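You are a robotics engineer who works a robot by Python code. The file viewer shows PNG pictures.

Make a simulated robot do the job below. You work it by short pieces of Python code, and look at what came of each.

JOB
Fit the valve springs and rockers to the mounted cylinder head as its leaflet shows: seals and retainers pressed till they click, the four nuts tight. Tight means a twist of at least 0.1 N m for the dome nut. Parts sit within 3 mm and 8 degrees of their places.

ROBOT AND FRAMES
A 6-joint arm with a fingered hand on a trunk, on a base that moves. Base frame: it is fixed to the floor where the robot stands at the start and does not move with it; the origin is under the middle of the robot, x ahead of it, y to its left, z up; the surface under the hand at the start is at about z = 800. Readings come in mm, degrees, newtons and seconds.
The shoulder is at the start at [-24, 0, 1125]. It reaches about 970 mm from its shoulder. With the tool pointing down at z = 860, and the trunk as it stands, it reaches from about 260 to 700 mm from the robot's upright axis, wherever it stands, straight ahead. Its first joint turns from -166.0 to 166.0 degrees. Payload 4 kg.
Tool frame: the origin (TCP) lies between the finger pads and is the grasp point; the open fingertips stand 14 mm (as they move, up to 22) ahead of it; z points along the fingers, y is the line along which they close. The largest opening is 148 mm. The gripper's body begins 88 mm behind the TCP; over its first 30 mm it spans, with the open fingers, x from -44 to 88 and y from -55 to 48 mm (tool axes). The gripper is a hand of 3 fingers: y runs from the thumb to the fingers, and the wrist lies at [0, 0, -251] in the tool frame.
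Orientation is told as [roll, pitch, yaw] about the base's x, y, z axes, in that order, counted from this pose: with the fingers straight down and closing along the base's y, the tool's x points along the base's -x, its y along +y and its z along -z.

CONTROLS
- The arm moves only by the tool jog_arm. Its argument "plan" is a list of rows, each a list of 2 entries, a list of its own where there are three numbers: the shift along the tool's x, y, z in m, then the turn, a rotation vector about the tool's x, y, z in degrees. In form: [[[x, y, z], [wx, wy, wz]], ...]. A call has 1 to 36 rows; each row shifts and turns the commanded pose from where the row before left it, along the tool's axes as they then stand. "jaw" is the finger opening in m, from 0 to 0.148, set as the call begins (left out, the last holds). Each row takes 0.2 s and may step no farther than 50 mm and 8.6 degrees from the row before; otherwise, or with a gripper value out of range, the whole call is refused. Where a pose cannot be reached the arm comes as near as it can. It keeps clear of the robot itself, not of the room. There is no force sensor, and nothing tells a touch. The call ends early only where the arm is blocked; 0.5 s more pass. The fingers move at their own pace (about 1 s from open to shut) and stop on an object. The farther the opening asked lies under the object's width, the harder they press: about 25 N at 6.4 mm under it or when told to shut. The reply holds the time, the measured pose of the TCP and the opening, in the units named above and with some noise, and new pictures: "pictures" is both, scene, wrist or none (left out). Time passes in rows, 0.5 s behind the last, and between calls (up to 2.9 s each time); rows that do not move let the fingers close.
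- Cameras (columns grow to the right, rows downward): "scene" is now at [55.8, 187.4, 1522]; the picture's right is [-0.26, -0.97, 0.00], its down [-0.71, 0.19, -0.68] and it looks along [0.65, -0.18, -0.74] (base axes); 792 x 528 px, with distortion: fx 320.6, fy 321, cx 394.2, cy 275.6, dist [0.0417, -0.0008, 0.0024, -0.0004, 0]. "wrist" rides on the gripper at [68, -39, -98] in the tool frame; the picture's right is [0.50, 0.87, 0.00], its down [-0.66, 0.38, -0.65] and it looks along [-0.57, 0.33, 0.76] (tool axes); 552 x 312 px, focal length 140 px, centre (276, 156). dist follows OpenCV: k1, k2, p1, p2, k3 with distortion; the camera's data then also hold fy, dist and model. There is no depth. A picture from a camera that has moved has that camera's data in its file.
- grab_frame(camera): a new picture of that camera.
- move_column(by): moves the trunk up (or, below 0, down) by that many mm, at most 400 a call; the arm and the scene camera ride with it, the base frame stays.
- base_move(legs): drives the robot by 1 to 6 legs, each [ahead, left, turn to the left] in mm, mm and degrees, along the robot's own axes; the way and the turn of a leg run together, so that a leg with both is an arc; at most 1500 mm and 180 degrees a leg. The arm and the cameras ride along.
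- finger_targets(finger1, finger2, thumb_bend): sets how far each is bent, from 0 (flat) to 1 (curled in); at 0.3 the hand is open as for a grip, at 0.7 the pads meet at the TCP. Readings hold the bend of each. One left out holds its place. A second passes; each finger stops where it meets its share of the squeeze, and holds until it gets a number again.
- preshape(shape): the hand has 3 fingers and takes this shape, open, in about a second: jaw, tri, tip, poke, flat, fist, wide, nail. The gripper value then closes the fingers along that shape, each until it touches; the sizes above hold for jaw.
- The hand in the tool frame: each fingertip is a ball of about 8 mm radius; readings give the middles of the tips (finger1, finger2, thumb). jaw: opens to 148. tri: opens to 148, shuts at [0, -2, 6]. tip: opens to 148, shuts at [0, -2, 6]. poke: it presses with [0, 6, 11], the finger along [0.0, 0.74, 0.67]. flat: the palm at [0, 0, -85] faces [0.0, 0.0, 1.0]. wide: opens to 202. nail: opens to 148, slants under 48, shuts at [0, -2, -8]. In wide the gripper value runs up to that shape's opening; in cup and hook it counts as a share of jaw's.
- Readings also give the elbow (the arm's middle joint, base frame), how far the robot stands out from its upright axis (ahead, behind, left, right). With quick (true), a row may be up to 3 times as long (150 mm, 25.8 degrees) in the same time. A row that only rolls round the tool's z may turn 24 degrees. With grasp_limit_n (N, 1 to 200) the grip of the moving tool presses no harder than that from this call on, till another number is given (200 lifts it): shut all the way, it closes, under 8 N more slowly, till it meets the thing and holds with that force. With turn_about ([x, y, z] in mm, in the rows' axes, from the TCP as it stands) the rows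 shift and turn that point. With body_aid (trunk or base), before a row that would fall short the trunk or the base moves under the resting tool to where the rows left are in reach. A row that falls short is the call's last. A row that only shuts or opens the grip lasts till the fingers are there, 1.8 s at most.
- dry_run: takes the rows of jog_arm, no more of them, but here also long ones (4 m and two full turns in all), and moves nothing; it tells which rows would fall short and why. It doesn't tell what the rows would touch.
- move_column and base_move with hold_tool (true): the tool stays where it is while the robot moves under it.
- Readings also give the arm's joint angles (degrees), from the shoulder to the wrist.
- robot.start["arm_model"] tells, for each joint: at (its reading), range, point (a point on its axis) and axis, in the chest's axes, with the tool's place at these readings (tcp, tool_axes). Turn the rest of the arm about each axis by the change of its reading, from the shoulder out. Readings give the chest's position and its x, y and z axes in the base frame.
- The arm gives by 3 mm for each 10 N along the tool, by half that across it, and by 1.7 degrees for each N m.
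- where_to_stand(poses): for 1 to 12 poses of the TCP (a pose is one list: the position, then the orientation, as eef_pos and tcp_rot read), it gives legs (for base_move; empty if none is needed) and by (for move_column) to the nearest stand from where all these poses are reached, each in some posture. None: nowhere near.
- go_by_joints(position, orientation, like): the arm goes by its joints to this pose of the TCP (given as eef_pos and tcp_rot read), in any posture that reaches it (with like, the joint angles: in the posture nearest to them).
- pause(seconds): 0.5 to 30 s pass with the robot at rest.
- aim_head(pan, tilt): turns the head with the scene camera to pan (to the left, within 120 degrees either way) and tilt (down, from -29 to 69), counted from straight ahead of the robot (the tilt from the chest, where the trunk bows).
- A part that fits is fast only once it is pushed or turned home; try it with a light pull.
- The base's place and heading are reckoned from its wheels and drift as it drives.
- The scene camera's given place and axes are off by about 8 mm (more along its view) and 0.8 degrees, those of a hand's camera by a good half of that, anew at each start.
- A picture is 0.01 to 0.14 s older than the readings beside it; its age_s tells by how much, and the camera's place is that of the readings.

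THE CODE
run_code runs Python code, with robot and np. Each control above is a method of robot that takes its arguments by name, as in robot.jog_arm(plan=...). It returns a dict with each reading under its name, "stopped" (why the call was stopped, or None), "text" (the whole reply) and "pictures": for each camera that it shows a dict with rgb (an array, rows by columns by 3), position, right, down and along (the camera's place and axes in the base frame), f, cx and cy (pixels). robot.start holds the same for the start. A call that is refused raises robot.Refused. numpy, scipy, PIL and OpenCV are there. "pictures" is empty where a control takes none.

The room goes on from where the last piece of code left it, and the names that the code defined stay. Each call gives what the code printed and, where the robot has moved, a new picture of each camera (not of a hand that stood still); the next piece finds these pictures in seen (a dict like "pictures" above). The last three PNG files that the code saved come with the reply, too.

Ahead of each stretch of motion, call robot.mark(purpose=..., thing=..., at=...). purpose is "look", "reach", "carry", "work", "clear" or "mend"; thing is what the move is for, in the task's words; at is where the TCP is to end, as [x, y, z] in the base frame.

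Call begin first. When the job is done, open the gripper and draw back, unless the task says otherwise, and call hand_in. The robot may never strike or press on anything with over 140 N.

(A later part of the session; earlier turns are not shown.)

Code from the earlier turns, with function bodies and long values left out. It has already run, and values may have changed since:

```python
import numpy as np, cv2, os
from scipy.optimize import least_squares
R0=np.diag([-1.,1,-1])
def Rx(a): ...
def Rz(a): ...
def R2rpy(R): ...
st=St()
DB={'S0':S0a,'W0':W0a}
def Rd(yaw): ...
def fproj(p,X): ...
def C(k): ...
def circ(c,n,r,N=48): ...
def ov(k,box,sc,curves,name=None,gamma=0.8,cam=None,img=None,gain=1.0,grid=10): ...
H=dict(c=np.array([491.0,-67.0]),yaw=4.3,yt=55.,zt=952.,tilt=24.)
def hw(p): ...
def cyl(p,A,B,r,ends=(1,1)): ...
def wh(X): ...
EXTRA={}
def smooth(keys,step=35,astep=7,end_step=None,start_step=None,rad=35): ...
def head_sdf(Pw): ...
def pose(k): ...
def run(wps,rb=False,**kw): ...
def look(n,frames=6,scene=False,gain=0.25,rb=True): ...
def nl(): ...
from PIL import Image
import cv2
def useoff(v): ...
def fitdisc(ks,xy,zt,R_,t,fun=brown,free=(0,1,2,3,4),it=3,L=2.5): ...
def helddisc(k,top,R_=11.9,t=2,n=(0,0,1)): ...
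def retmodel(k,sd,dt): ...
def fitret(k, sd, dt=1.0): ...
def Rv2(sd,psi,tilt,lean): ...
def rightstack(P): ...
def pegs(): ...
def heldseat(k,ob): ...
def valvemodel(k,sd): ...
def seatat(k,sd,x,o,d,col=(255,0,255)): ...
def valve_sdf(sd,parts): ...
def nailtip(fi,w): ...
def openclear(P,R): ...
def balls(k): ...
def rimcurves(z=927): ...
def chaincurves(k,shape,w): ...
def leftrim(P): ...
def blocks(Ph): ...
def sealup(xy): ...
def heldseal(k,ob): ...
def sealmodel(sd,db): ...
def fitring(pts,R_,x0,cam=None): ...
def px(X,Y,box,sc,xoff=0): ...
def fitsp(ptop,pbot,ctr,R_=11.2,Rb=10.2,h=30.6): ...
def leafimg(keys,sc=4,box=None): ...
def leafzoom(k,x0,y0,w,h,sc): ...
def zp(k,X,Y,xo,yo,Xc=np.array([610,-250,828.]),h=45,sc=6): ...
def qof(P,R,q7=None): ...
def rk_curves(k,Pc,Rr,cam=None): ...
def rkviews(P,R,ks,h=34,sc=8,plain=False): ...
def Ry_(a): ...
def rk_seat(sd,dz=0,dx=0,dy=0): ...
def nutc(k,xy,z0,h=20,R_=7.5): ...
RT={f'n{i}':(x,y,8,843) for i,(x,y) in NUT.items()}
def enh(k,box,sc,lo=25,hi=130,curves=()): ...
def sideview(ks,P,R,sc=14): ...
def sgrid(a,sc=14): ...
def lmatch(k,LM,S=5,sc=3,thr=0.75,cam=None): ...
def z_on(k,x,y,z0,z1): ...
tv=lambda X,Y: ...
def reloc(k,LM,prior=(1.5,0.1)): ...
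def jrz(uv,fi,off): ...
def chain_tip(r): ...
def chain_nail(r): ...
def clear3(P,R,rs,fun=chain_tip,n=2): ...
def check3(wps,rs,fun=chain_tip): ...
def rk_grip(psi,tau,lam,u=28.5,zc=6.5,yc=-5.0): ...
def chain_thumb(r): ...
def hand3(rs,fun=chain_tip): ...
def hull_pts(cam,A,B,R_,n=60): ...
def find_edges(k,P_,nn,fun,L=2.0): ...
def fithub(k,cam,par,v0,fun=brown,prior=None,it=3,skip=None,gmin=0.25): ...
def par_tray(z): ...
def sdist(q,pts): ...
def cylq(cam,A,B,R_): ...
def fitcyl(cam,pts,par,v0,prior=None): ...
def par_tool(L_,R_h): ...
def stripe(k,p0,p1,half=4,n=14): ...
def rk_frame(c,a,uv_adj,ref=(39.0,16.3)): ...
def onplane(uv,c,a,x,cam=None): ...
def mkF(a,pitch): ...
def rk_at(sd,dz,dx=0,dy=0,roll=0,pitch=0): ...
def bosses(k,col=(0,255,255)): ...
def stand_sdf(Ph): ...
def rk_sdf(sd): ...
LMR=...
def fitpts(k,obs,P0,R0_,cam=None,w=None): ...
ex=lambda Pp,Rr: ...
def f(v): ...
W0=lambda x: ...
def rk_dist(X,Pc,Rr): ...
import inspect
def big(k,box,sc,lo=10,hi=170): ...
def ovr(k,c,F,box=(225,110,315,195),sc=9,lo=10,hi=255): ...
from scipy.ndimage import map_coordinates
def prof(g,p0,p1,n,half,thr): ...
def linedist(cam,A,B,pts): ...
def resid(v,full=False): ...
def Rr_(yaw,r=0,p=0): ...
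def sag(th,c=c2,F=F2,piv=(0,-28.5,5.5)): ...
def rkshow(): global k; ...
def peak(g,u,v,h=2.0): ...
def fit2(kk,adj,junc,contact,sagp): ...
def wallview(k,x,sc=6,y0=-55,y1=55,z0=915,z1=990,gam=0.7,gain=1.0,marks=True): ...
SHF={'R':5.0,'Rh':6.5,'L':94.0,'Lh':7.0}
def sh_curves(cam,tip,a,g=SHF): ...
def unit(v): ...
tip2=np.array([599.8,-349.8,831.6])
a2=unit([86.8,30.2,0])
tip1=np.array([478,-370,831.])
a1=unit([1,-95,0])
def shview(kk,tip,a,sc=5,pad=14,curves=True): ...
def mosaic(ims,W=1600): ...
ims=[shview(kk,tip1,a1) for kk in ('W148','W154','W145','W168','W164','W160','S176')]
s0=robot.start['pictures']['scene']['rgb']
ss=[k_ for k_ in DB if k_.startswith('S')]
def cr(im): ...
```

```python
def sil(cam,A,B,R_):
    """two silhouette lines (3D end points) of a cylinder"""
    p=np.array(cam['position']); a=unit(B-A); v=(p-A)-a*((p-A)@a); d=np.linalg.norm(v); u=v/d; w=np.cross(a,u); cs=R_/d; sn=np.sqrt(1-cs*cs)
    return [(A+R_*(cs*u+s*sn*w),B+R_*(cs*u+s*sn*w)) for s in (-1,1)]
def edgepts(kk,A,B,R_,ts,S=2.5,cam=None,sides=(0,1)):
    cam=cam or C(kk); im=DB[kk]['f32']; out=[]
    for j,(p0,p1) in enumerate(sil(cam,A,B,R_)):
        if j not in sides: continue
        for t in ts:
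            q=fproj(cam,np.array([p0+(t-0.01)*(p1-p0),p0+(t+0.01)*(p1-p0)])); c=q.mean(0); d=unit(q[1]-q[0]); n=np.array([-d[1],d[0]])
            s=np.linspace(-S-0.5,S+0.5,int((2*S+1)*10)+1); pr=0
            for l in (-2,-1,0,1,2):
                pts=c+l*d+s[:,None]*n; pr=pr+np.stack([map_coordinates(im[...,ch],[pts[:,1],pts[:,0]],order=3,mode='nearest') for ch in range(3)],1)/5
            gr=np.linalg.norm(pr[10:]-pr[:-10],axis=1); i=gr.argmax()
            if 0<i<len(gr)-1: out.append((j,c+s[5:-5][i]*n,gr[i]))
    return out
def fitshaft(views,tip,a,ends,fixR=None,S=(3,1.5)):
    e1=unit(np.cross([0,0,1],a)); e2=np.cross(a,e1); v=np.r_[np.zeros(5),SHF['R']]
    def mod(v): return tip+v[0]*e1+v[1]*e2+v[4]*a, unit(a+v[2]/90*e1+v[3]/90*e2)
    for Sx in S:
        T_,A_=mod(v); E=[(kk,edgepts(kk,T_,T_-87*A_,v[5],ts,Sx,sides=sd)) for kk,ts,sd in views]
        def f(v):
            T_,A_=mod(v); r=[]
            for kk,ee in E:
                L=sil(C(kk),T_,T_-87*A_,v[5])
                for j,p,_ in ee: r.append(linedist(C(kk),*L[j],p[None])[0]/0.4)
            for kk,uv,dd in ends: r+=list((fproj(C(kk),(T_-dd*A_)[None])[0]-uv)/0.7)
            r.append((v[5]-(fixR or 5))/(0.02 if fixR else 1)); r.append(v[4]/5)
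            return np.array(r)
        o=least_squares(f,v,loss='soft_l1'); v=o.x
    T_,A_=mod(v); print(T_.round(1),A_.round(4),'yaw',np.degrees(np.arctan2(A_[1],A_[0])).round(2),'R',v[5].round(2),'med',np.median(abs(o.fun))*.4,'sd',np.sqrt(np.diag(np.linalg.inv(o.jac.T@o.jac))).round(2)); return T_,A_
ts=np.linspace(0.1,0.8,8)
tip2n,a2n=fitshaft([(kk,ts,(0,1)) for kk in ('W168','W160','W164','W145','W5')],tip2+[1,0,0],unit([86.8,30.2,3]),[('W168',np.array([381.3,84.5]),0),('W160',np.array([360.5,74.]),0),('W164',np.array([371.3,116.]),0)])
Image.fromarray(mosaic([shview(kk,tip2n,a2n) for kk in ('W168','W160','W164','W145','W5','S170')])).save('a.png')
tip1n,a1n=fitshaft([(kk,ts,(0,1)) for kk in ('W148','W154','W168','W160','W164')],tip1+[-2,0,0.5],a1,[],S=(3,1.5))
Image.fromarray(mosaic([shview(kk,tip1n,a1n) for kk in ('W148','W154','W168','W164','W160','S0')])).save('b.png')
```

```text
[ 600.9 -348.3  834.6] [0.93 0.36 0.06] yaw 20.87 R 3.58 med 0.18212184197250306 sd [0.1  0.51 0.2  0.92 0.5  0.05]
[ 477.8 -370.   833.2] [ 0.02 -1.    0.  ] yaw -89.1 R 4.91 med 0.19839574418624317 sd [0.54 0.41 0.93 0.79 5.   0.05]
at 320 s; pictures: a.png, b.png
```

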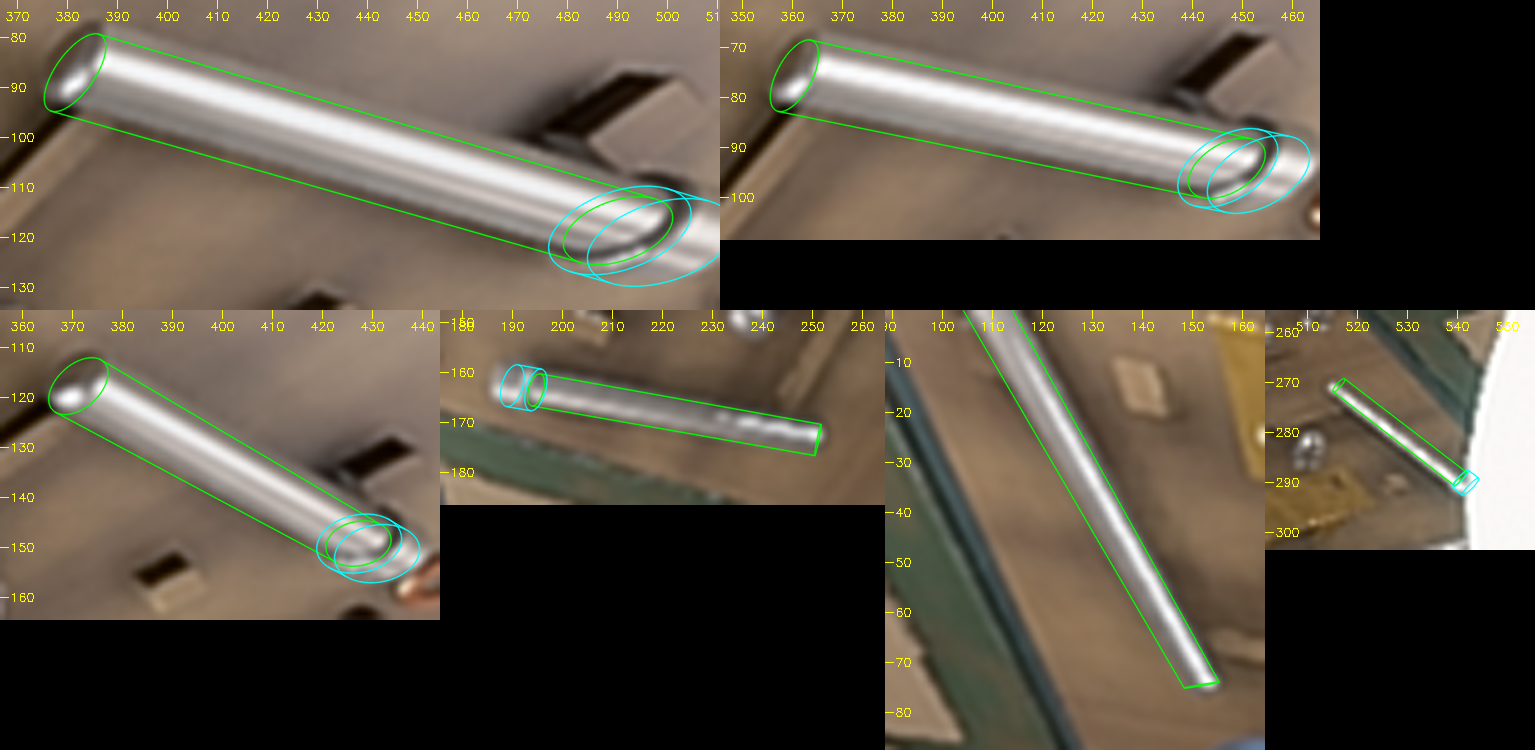

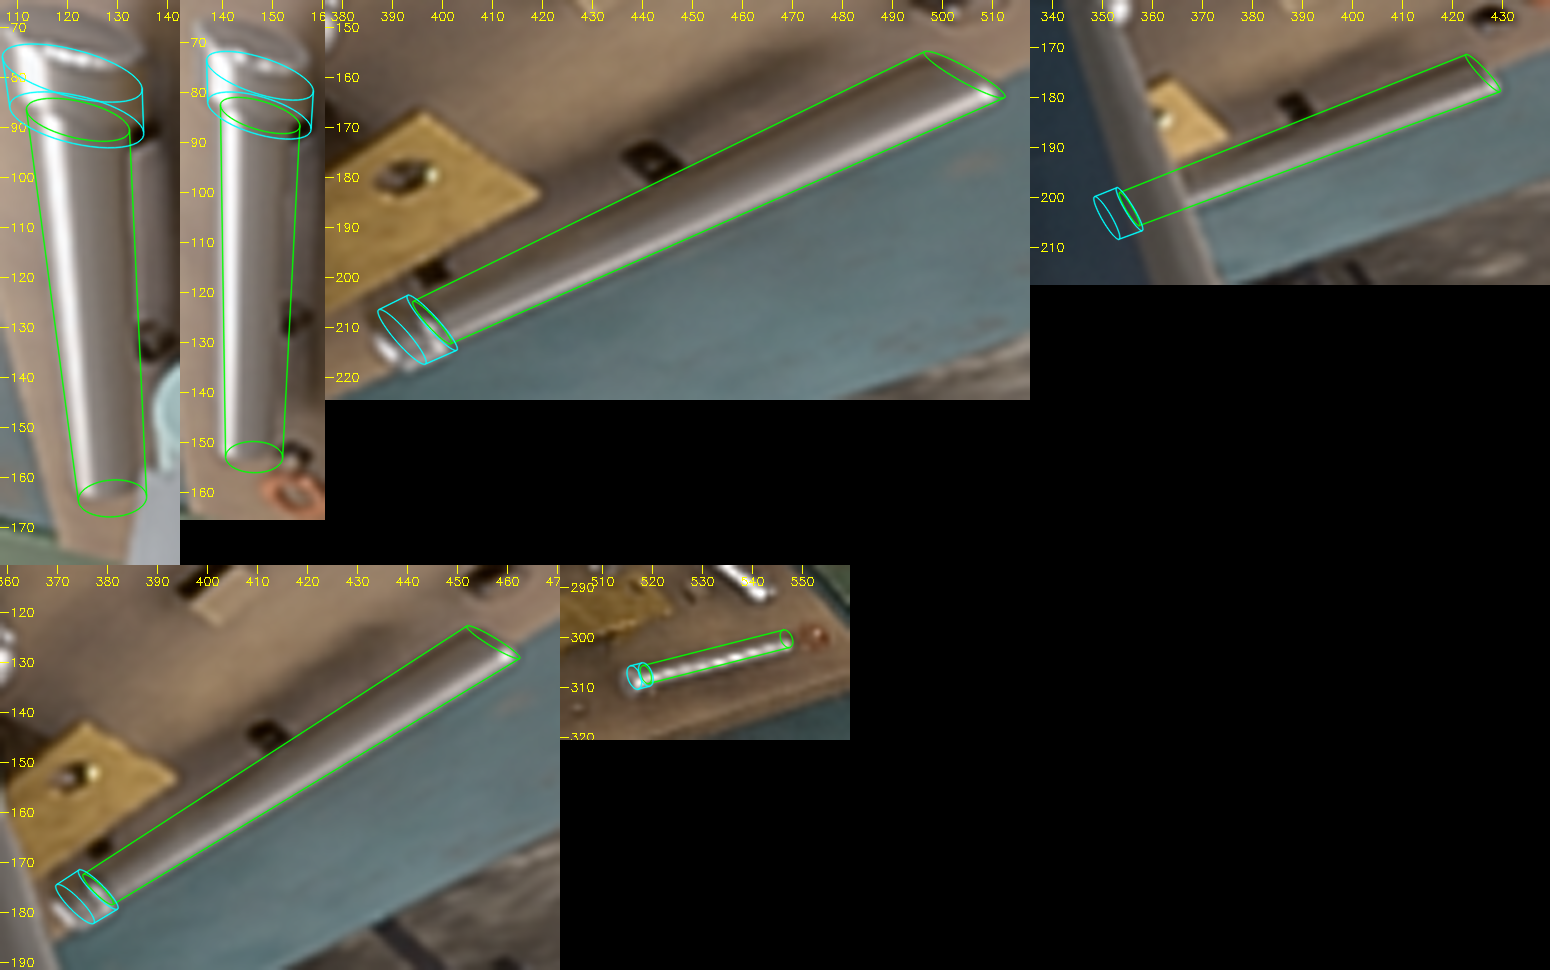

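```python
print(EXTRA.keys()); print(RT)
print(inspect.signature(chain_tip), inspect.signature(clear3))
for r_ in (15,24.5): print(r_,np.round(chain_tip(r_),1))
X=np.array([[515,-260,845.],[495,-260,838],[563.2,-313.4,850],[477,-300,830]]); print(EXTRA['rtray'](X))
print(head_sdf(np.array([hw([-55,40,956]),hw([-55,22,956]),hw([-55,0,950]),hw([-60,0,935]),hw([-40,0,980])])))
```

```text
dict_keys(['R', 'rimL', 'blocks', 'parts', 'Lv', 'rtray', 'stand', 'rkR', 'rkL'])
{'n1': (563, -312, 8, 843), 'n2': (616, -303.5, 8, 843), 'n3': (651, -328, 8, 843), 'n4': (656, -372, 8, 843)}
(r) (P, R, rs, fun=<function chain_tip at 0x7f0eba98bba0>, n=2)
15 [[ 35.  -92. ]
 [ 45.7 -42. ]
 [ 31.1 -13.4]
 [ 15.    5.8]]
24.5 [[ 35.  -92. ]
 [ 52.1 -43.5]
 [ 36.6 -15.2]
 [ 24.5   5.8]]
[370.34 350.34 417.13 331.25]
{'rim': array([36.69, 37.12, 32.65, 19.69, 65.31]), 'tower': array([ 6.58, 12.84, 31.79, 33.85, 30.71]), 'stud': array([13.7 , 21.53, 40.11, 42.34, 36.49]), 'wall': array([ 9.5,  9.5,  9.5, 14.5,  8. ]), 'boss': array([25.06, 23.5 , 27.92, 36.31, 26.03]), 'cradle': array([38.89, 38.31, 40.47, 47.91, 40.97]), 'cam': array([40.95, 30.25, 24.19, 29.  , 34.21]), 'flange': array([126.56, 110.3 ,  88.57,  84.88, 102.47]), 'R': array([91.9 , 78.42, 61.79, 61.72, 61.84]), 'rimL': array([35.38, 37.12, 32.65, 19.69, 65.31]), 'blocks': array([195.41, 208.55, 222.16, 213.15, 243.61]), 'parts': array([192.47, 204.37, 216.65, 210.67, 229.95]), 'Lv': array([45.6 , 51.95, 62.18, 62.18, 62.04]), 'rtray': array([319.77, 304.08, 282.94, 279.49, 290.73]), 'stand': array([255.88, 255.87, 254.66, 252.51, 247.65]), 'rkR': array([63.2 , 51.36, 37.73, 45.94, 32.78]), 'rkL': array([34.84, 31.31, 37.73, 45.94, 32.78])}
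at 320 s; pictures: none, as the robot has not moved
```

```python
print(EXTRA['rtray'](np.array([wh(x) for x in X])))
def sh_grip(tip,a,d=68,yl=-4.0,zt=5.8):
    yaw=np.degrees(np.arctan2(a[1],a[0])); el=np.degrees(np.arcsin(a[2])); R=Rz(yaw)@Ry_(-el)@R0
    return tip-d*a-R@np.array([0,yl,zt]),R
print(R0, Ry_(10)@[1,0,0])
Pg,Rg1=sh_grip(tip1n+[0,1,0],a1n); print(Pg,R2rpy(Rg1),Rg1@[-1,0,0])
for rr in (24.5,15): print(clear3(Pg,Rg1,(rr,rr,rr),chain_tip,3))
ax=Rz(H['yaw'])@np.array([1.,0,0])
for sd in (1,-1):
    for ins in (0,15,20,25):
        P_,R_=sh_grip(hw([-44+ins,sd*22.8,956]),ax); print(sd,ins,P_.round(1),clear3(P_,R_,(15,15,15),chain_tip,2),clear3(P_,R_,(21,21,21),chain_tip,1))
```

```text
[62.8  77.6   7.   78.83]
[[-1.  0.  0.]
 [ 0.  1.  0.]
 [ 0.  0. -1.]] [ 0.98  0.   -0.17]
[ 480.77 -300.92  838.89] [  0.    -0.05 -89.1 ] [ 0.02 -1.    0.  ]
[(48.1, 'flange', 'cam'), (49.7, 'rtray', 'f1l1'), (69.1, 'rim', 'cam')]
[(48.1, 'flange', 'cam'), (50.8, 'rtray', 'f1l1'), (69.1, 'rim', 'cam')]
1 0 [377.9 -51.4 961.8] [(24.6, 'tower', 'f1l1'), (24.7, 'rim', 'f1l2')] [(22.2, 'tower', 'f1l1')]
1 15 [392.9 -50.1 961.8] [(11.1, 'tower', 'f1l1'), (14.0, 'wall', 'f1l1')] [(8.7, 'tower', 'f1l1')]
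1 20 [397.8 -49.7 961.8] [(6.6, 'tower', 'f1l1'), (9.4, 'wall', 'f1l1')] [(4.3, 'tower', 'f1l1')]
1 25 [402.8 -49.3 961.8] [(2.1, 'tower', 'f1l1'), (4.9, 'wall', 'f1l1')] [(-0.2, 'tower', 'f1l1')]
-1 0 [381.8 -96.8 961.8] [(24.7, 'rim', 'f1l2'), (26.3, 'rimL', 'f1l2')] [(22.5, 'rim', 'f1l2')]
-1 15 [396.7 -95.6 961.8] [(13.6, 'wall', 'f1l1'), (20.5, 'rim', 'f1l2')] [(11.3, 'wall', 'f1l1')]
-1 20 [401.7 -95.1 961.8] [(9.1, 'wall', 'f1l1'), (20.5, 'rim', 'f1l2')] [(6.8, 'wall', 'f1l1')]
-1 25 [406.7 -94.7 961.8] [(4.6, 'wall', 'f1l1'), (20.8, 'rim', 'f2l2')] [(2.3, 'wall', 'f1l1')]
at 320 s; pictures: none, as the robot has not moved
```

```python
def H2W(Xh): return np.atleast_2d(Xh)@Rz(H['yaw']).T+np.r_[H['c'],0]
def boxsdf(c,half,yaw):
    def f(Xh):
        q=abs((H2W(Xh)-c)@Rz(yaw))-half; return np.linalg.norm(np.maximum(q,0),axis=1)+np.minimum(q.max(1),0)
    return f
EXTRA['plate']=boxsdf(np.array([519.1,-265.8,830.5]),np.array([15.5,51.5,9.5]),3.7)
for rr in (24.5,15): print(clear3(Pg,Rg1,(rr,rr,rr),chain_tip,2))
useoff((2.0,-1.0,2.3))
Pa=Pg+[0,0,24]
keys=[(st.P.copy(),st.R.copy()),(np.array([489,-30,1022.]),Rd(-85)),(np.array([484,-190,1015.]),Rd(-88)),(Pa+[0,8,62],Rg1),(Pa,Rg1)]
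wps=smooth(keys,45,8,12,20,rad=60)
for w in wps: print(w[0].round(1),np.round(R2rpy(w[1]),1))
check3(wps,(24.5,24.5,24.5),chain_tip)
```

```text
[(0.3, 'plate', 'f0l2'), (48.1, 'flange', 'cam')]
[(3.2, 'plate', 'f0l2'), (48.1, 'flange', 'cam')]
[ 489.8  -21.8 1013.8] [  0.5  -4.7 -84.4]
[ 488.5  -44.9 1021.3] [  0.    0.  -85.3]
[ 487.2  -88.1 1019.5] [  0.    0.  -86.1]
[ 485.8 -131.5 1017.5] [  0.    0.  -86.9]
[ 484.5 -174.2 1010. ] [  0.    0.  -87.7]
[ 483.3 -213.4  991.7] [ -0.   -0.  -88.3]
[ 482.2 -247.4  964.7] [ -0.   -0.  -88.6]
[ 481.2 -279.3  935.2] [ -0.  -0. -89.]
[ 480.8 -295.7  901.2] [  0.   -0.1 -89.1]
[ 480.8 -299.   877.5] [  0.   -0.1 -89.1]
[ 480.8 -300.9  862.9] [  0.   -0.1 -89.1]
rows 11 min clear (12.7, 'plate', 'f0l2') at row 10
at 320 s; pictures: none, as the robot has not moved
```

```python
def sh_grip(tip,a,d=68,yl=-4.0,zt=5.8,roll=0):
    yaw=np.degrees(np.arctan2(a[1],a[0])); el=np.degrees(np.arcsin(a[2])); R=Rz(yaw)@Ry_(-el)@Rx(roll)@R0
    return tip-d*a-R@np.array([0,yl,zt]),R
for rl in (6,-6):
    Pg,Rg1=sh_grip(tip1n+[0,1,0],a1n,roll=rl); print(rl,Pg,clear3(Pg,Rg1,(23.5,)*3,chain_tip,1))
Pg,Rg1=sh_grip(tip1n+[0,1,0],a1n,roll=6)
Pa=Pg+[0,0,24]
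keys=[(st.P.copy(),st.R.copy()),(np.array([489,-30,1022.]),Rd(-85)),(np.array([484,-190,1015.]),Rd(-88)),(Pa+[0,8,62],Rg1),(Pa,Rg1)]
wps=smooth(keys,45,8,12,20,rad=60)
check3(wps,(24.5,24.5,24.5),chain_tip)
robot.mark(purpose="reach", thing="shaft", at=[float(x) for x in Pg])
r=run(wps,jaw=0.032,grasp_limit_n=200)
k=look(nl(),10,scene=True,rb=False); reloc(k,LMR)
Image.fromarray(mosaic([shview(k,tip1n,a1n,8,22),shview(k,tip1n,a1n,8,22,False)])).save('a.png')
```

```text
6 [ 480.14 -300.93  839.28] [(2.3, 'plate', 'f0l2')]
-6 [ 481.35 -300.91  838.44] [(-1.3, 'plate', 'f0l2')]
rows 11 min clear (14.2, 'plate', 'f0l2') at row 10
t 322.6 pos [479.5, -303.8, 862.2] rot [6.0, -0.1, -89.1] w 33.6 stop None | err [-0.64 -2.87 -1.08] aerr [-0.05 -0.   -0.  ] | q [32.5, 42.4, 0.0, 89.5, 12.0, 37.2, -42.3]
  tips [[20.8, 11.7, 5.3], [-20.5, 12.7, 6.1], [0.1, -23.6, 5.3]] [0.62, 0.61, 0.61]
  loc W177 [ 0.03  0.99 -0.67  0.02 -0.    0.01] n {'table': 18} med 1.11 sd [0.31 0.38 0.62]
  true [ 477.11 -301.18  861.11] true-cmd [-3.03 -0.24 -2.16] [0.   0.03 0.01]
  loc W177 [-0.04  0.36 -1.59  0.03  0.   -0.03] n {'table': 18, 'x': 1} med 1.08 sd [0.32 0.29 0.32]
  true [ 476.97 -301.82  860.18] true-cmd [-3.17 -0.89 -3.1 ] raw [-1.17 -1.89 -0.8 ]
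at 323 s; pictures: scene, wrist, a.png
```

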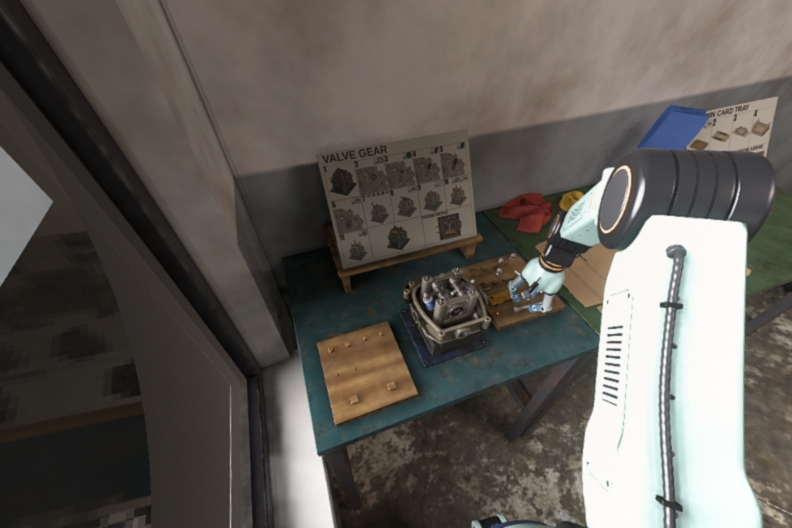

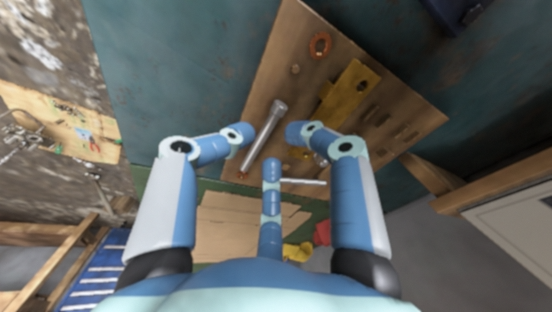

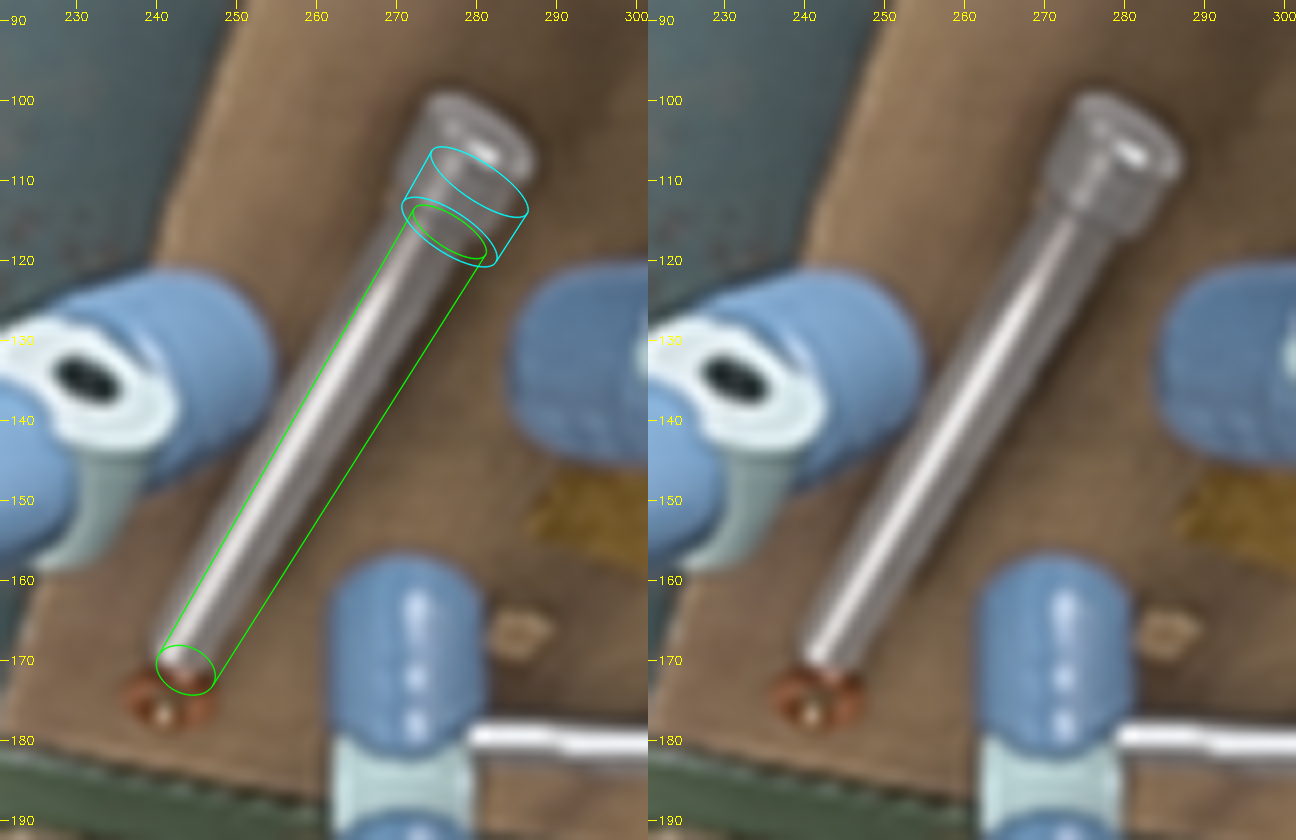

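```python
print(DB[k]['state'].keys()); print(LMR.keys() if isinstance(LMR,dict) else LMR)
pl=np.array([[531.5,-213.7,840],[537.6,-316.4,840],[506.8,-317.5,840],[500.5,-215.5,840],[531.5,-213.7,840]])
Z=np.array([0,0,1.])
def traycv():
    return [(pl,(0,255,0)),(circ(np.array([522.3,-225.3,840]),Z,4.65),(0,255,0)),(circ(np.array([527.7,-305.2,840]),Z,4.65),(0,255,0)),(circ(np.array([480.2,-221,822.5]),Z,8.75),(0,255,255)),(circ(np.array([484,-388,822.5]),Z,8.75),(0,255,255)),(circ(np.array([471.6,-243,826]),Z,3),(0,255,255))]
Image.fromarray(ov(k,(215,0,460,200),6,traycv()+sh_curves(C(k),tip1n,a1n)+sh_curves(C(k),tip2,a2))).save('a.png')
```

```text
dict_keys(['stopped', 'time_s', 'eef_pos', 'tcp_rot', 'grip_width', 'shape', 'bend', 'fingertips', 'joint angles', 'elbow', "joints allow a turn about the tool's z of", 'trunk travel left (down, up)', 'robot x, y, heading', 'stands out', 'chest position', 'chest axes', 'head pan, tilt'])
[('W145', array([ 521.86, -225.38,  840.  ]), 7), ('W145', array([ 527.01, -305.53,  840.  ]), 7), ('W145', array([ 530.91, -213.84,  840.  ]), 6), ('W145', array([ 500.03, -216.02,  840.  ]), 6), ('W145', array([ 537.46, -315.82,  840.  ]), 6), ('W145', array([ 507.52, -318.  ,  840.  ]), 6), ('W145', array([ 480.22, -221.06,  822.5 ]), 10), ('W145', array([ 471.57, -243.07,  825.  ]), 6), ('W145', array([ 527.55, -348.51,  825.7 ]), 8), ('W145', array([ 584.42, -302.27,  825.7 ]), 6)]
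at 323 s; pictures: a.png
```

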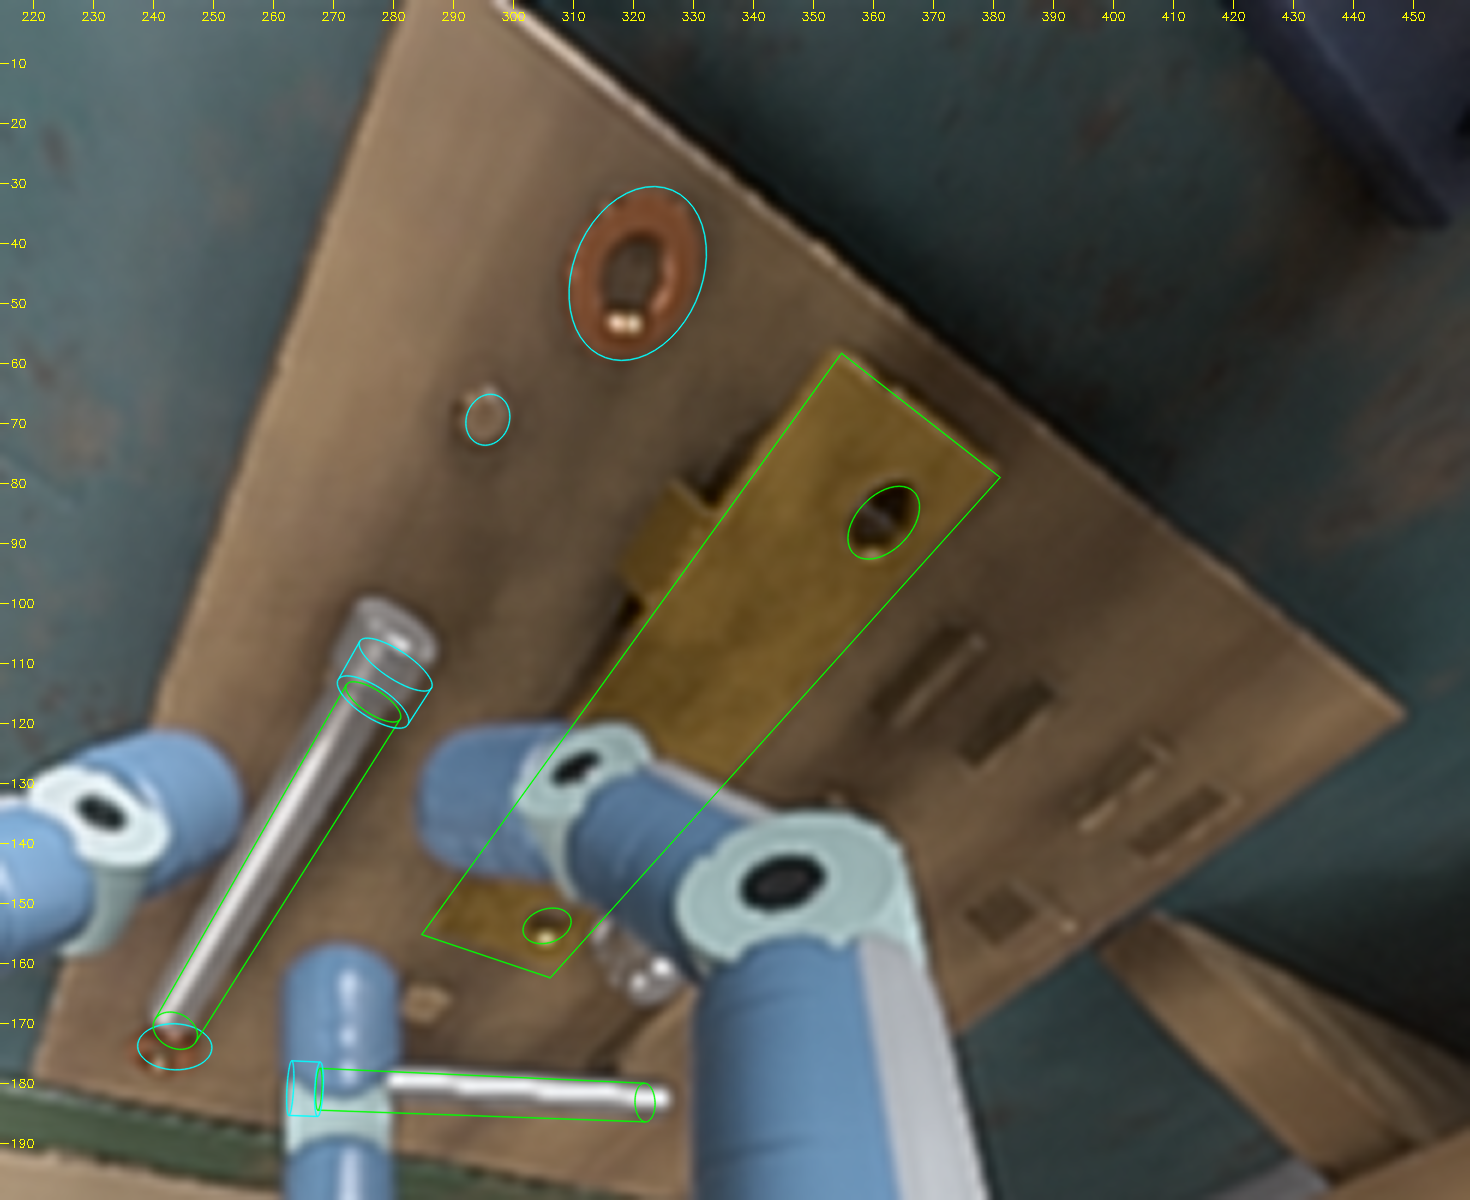

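```python
t_,a_=fitshaft([(kk,ts,(0,1)) for kk in ('W148','W154','W168','W160','W177','W177')],tip1n+[-0.8,2,-1.5],a1n,[],S=(2,1.2))
def fitends(kk,t_,a_,uv):
    c=C(kk); d=np.linspace(-10,110,1201); q=fproj(c,t_-d[:,None]*a_); return d[np.linalg.norm(q-uv,axis=1).argmin()]
print(fitends('W177',t_,a_,np.array([280.5,104.3])),fitends('W177',t_,a_,np.array([276,113.])),fitends('W177',t_,a_,np.array([243.3,169.])), fitends('W168',t_,a_,np.array([502,159.])), fitends('W168',t_,a_,np.array([390,212.])))
SHF.update(L=96.5,Lh=8.5,Rh=6.6)
Image.fromarray(mosaic([shview(kk,t_,a_,6) for kk in ('W177','W148','W154','W168','W160','S0')])).save('b.png')
```

```text
[ 476.2 -368.   832. ] [-0.01 -1.   -0.01] yaw -90.51 R 4.74 med 0.42045584995953633 sd [0.34 0.33 0.54 0.58 5.   0.06]
96.60000000000001 87.5 0.6000000000000014 -1.5 93.7
at 323 s; pictures: b.png
```

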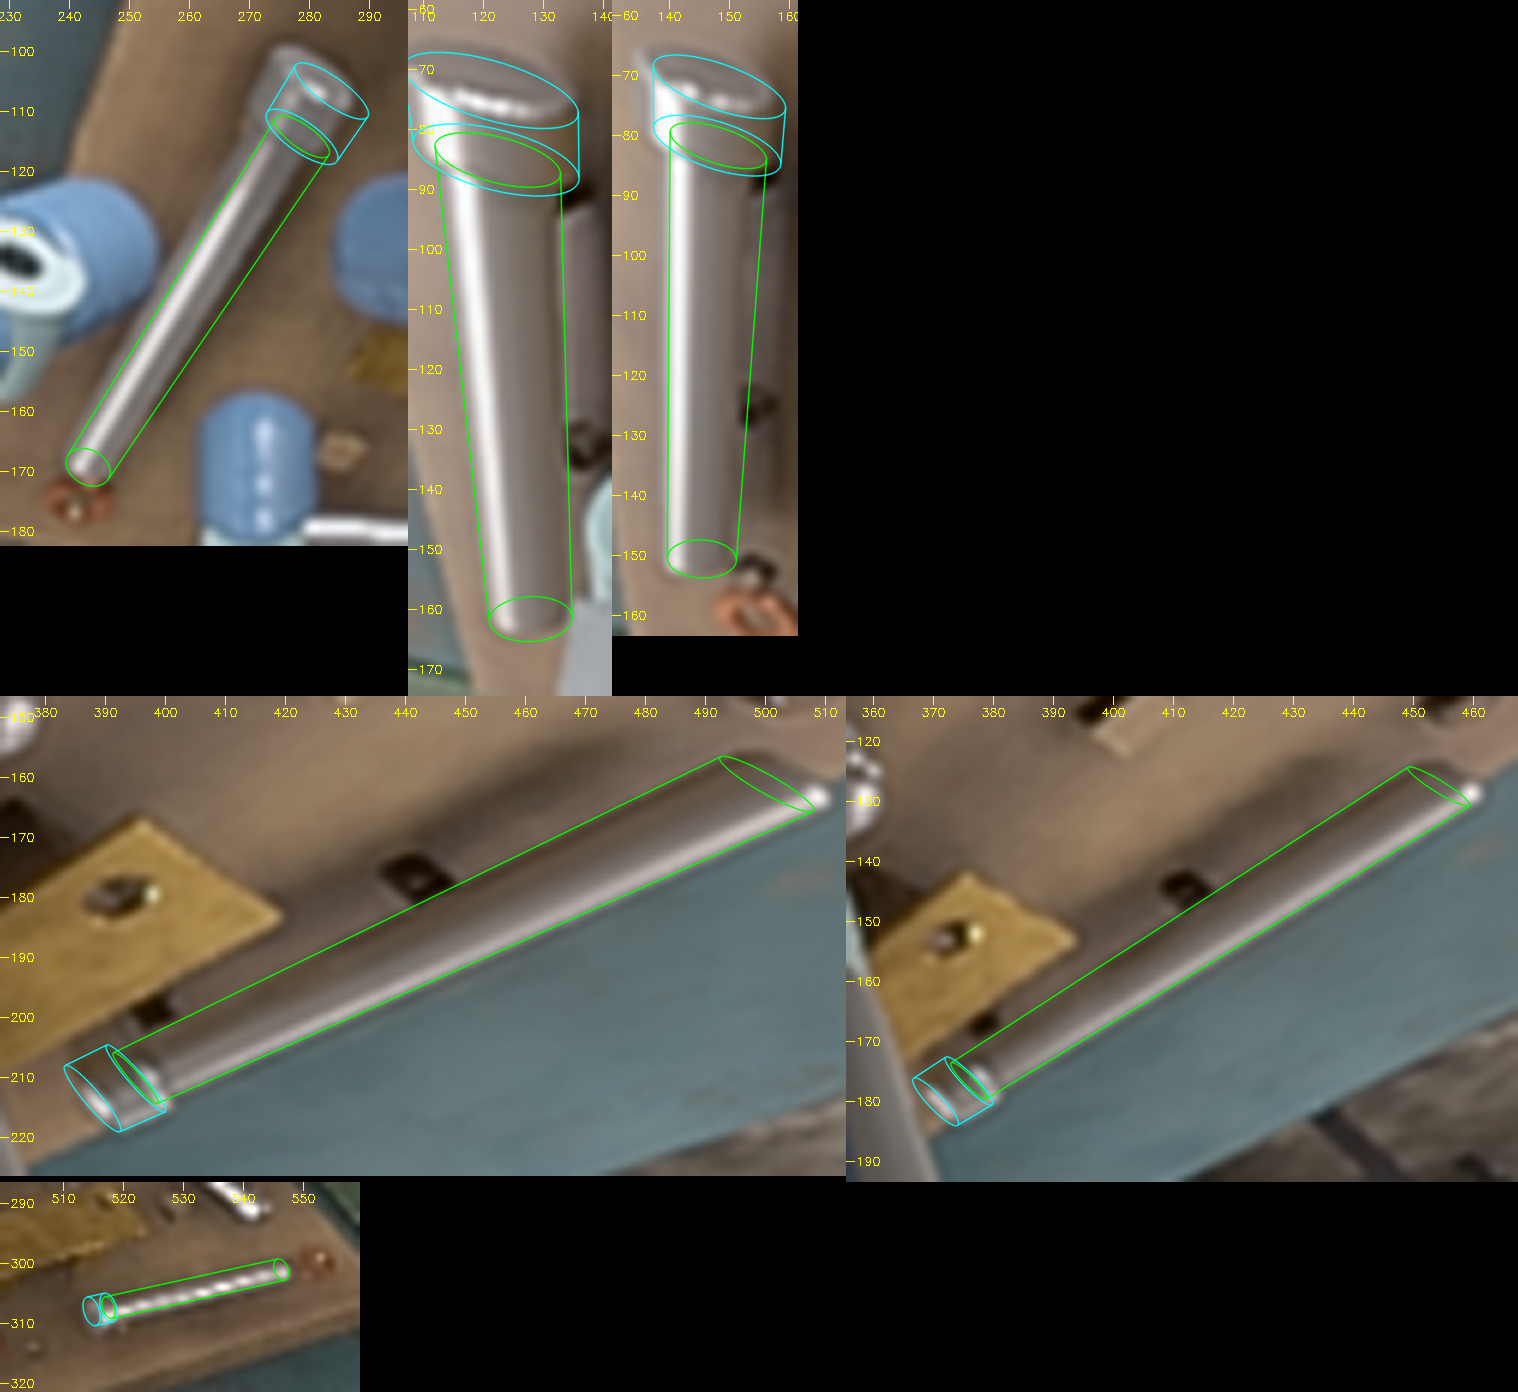

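```python
def tri(obs,X0):
    f=lambda X:np.concatenate([(fproj(C(kk),X[None])[0]-uv) for kk,uv in obs.items()]); o=least_squares(f,np.array(X0,float)); print(o.x.round(1),o.fun.round(1)); return o.x
Hd=tri({'W177':(280.3,104.3),'W148':(120.8,72),'W154':(147,70.3),'W168':(389.3,212.6),'W160':(371,179.5)},[476,-272,832])
Tp=tri({'W177':(243.3,168.8),'W168':(502.5,159.8),'W160':(455.3,126.3),'W148':(128.3,162),'W154':(145.7,151)},[476,-368,832])
print(np.linalg.norm(Tp-Hd))
a_=unit(Tp-Hd); t_=Tp
Image.fromarray(mosaic([shview(kk,t_,a_,6) for kk in ('W177','W148','W154','W168','W160','S0')])).save('b.png')
```

```text
[ 474.4 -272.3  830.9] [ 0.2  0.5 -0.4 -0.3  0.1  0.1 -0.5 -0.3  0.2 -0.5]
[ 476.  -369.5  831.5] [-0.6  0.9 -0.6 -0.   0.3  0.   0.   0.1 -0.1  0.1]
97.16099917736051
at 323 s; pictures: b.png
```

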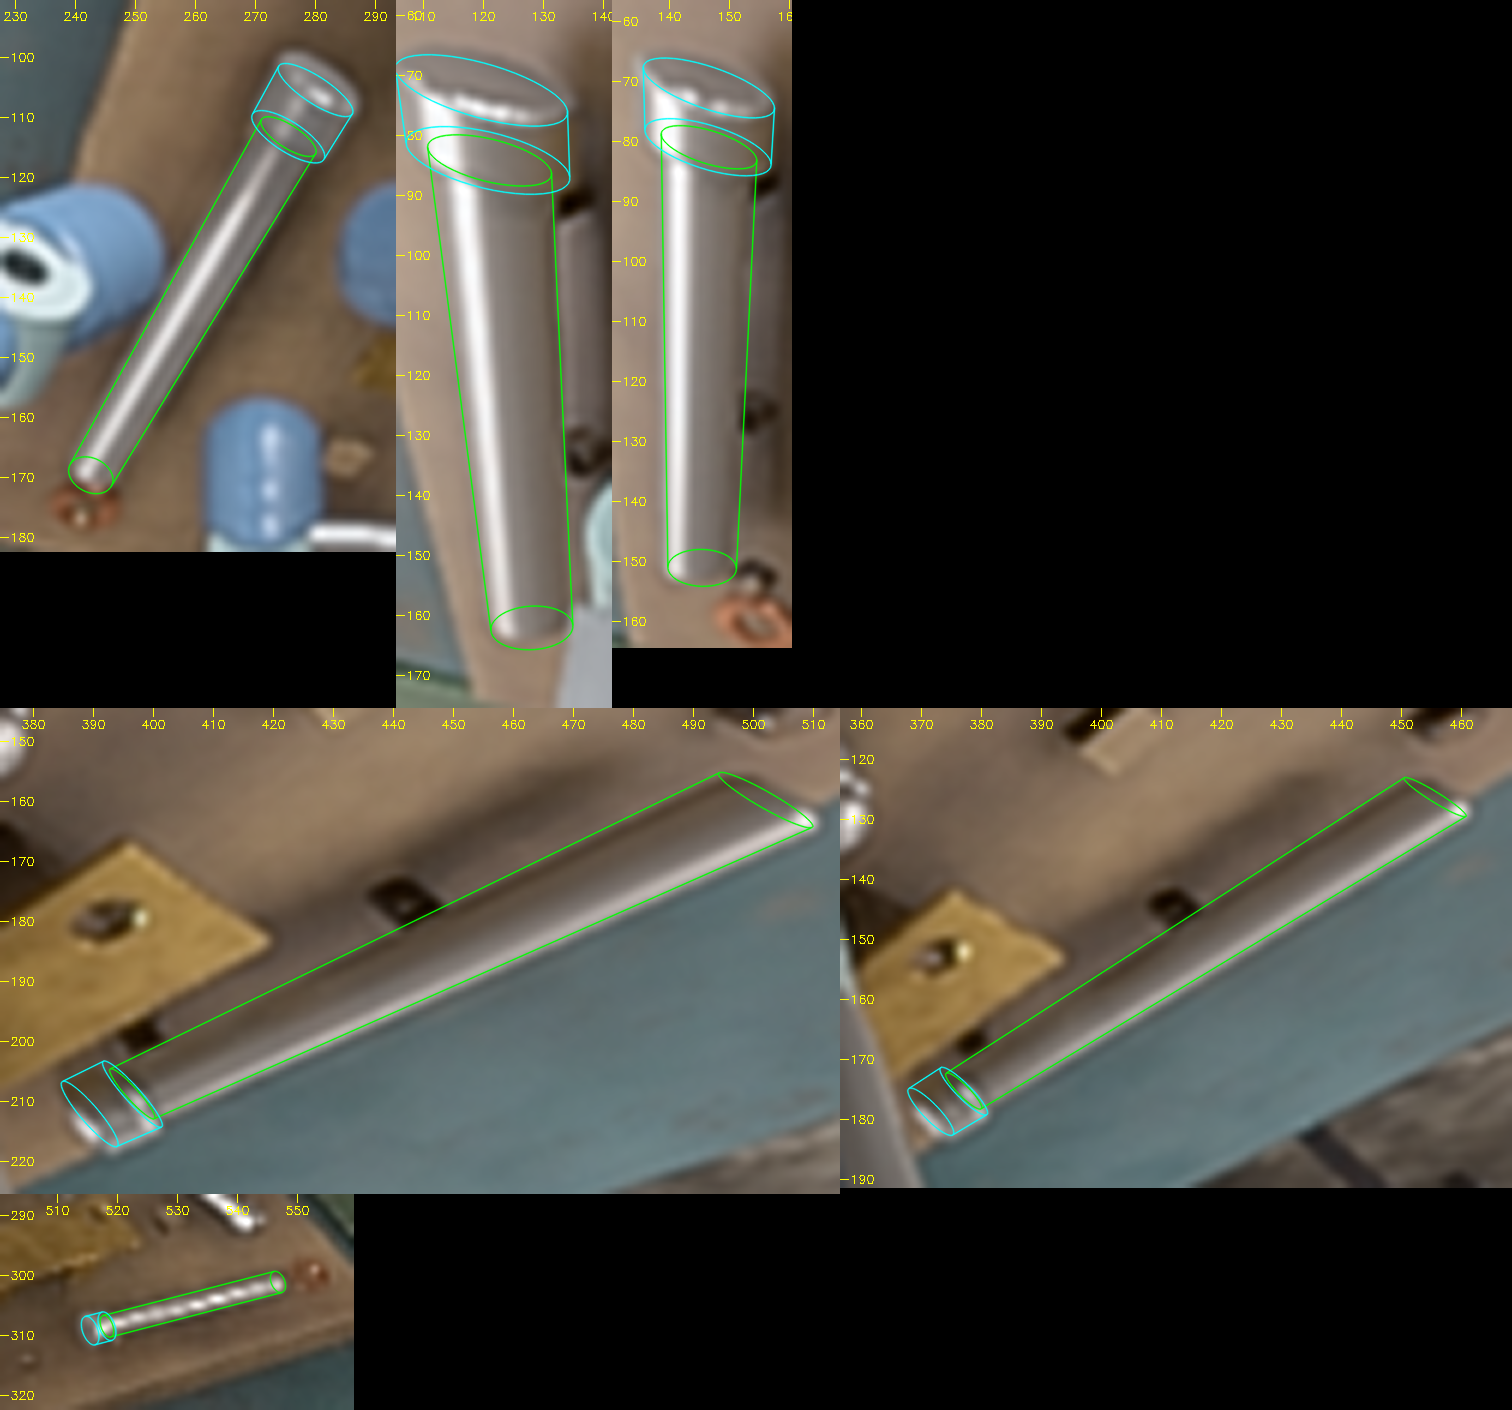

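```python
SHF.update(L=97,Lh=8.5,Rh=6.7)
tip1=np.array([476,-369.3,831.]); a1=unit([0.0165,-1,0])
Pg,Rg1=sh_grip(tip1,a1,d=68,roll=3.5,zt=6.2); print(Pg,clear3(Pg,Rg1,(23.5,)*3,chain_tip,1))
useoff((-1,-2,0.2))
r=run([(Pg+[0,0,12],Rg1,50),(Pg+[0,0,4],Rg1,50),(Pg,Rg1,50)])
k=look(nl(),10,scene=False,rb=False); reloc(k,LMR)
Image.fromarray(ov(k,(215,0,460,200),6,traycv()+sh_curves(C(k),tip1,a1))).save('a.png')
P,R=pose(k); print('shaft in tool', R.T@(tip1-68*a1-P), R.T@a1)
```

```text
[ 478.49 -301.25  837.43] [(2.8, 'plate', 'f0l2')]
t 323.7 pos [482.8, -303.8, 839.9] rot [3.5, 0.1, -89.1] w 33.6 stop None | err [ 4.31 -2.55  2.47] aerr [ 0.1   0.   -0.05] | q [31.6, 46.0, 0.0, 86.1, 9.4, 38.9, -39.4]
  tips [[20.8, 11.7, 5.3], [-20.5, 12.7, 6.1], [0.1, -23.6, 5.3]] [0.62, 0.61, 0.61]
  loc W178 [-0.44  1.03 -0.93  0.03 -0.    0.01] n {'table': 13} med 0.96 sd [0.29 0.31 0.62]
  true [ 480.57 -300.32  839.35] true-cmd [2.08 0.93 1.92] [ 0.12  0.01 -0.02]
  loc W178 [-0.53  0.71 -1.29  0.04 -0.   -0.06] n {'table': 12, 'x': 1} med 0.91 sd [0.3  0.25 0.25]
  true [ 480.39 -300.66  838.98] true-cmd [1.9  0.59 1.55] raw [ 0.9  -1.41  1.75]
shaft in tool [-0.58 -6.    7.63] [-1.  0. -0.]
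at 324 s; pictures: scene, wrist, a.png
```

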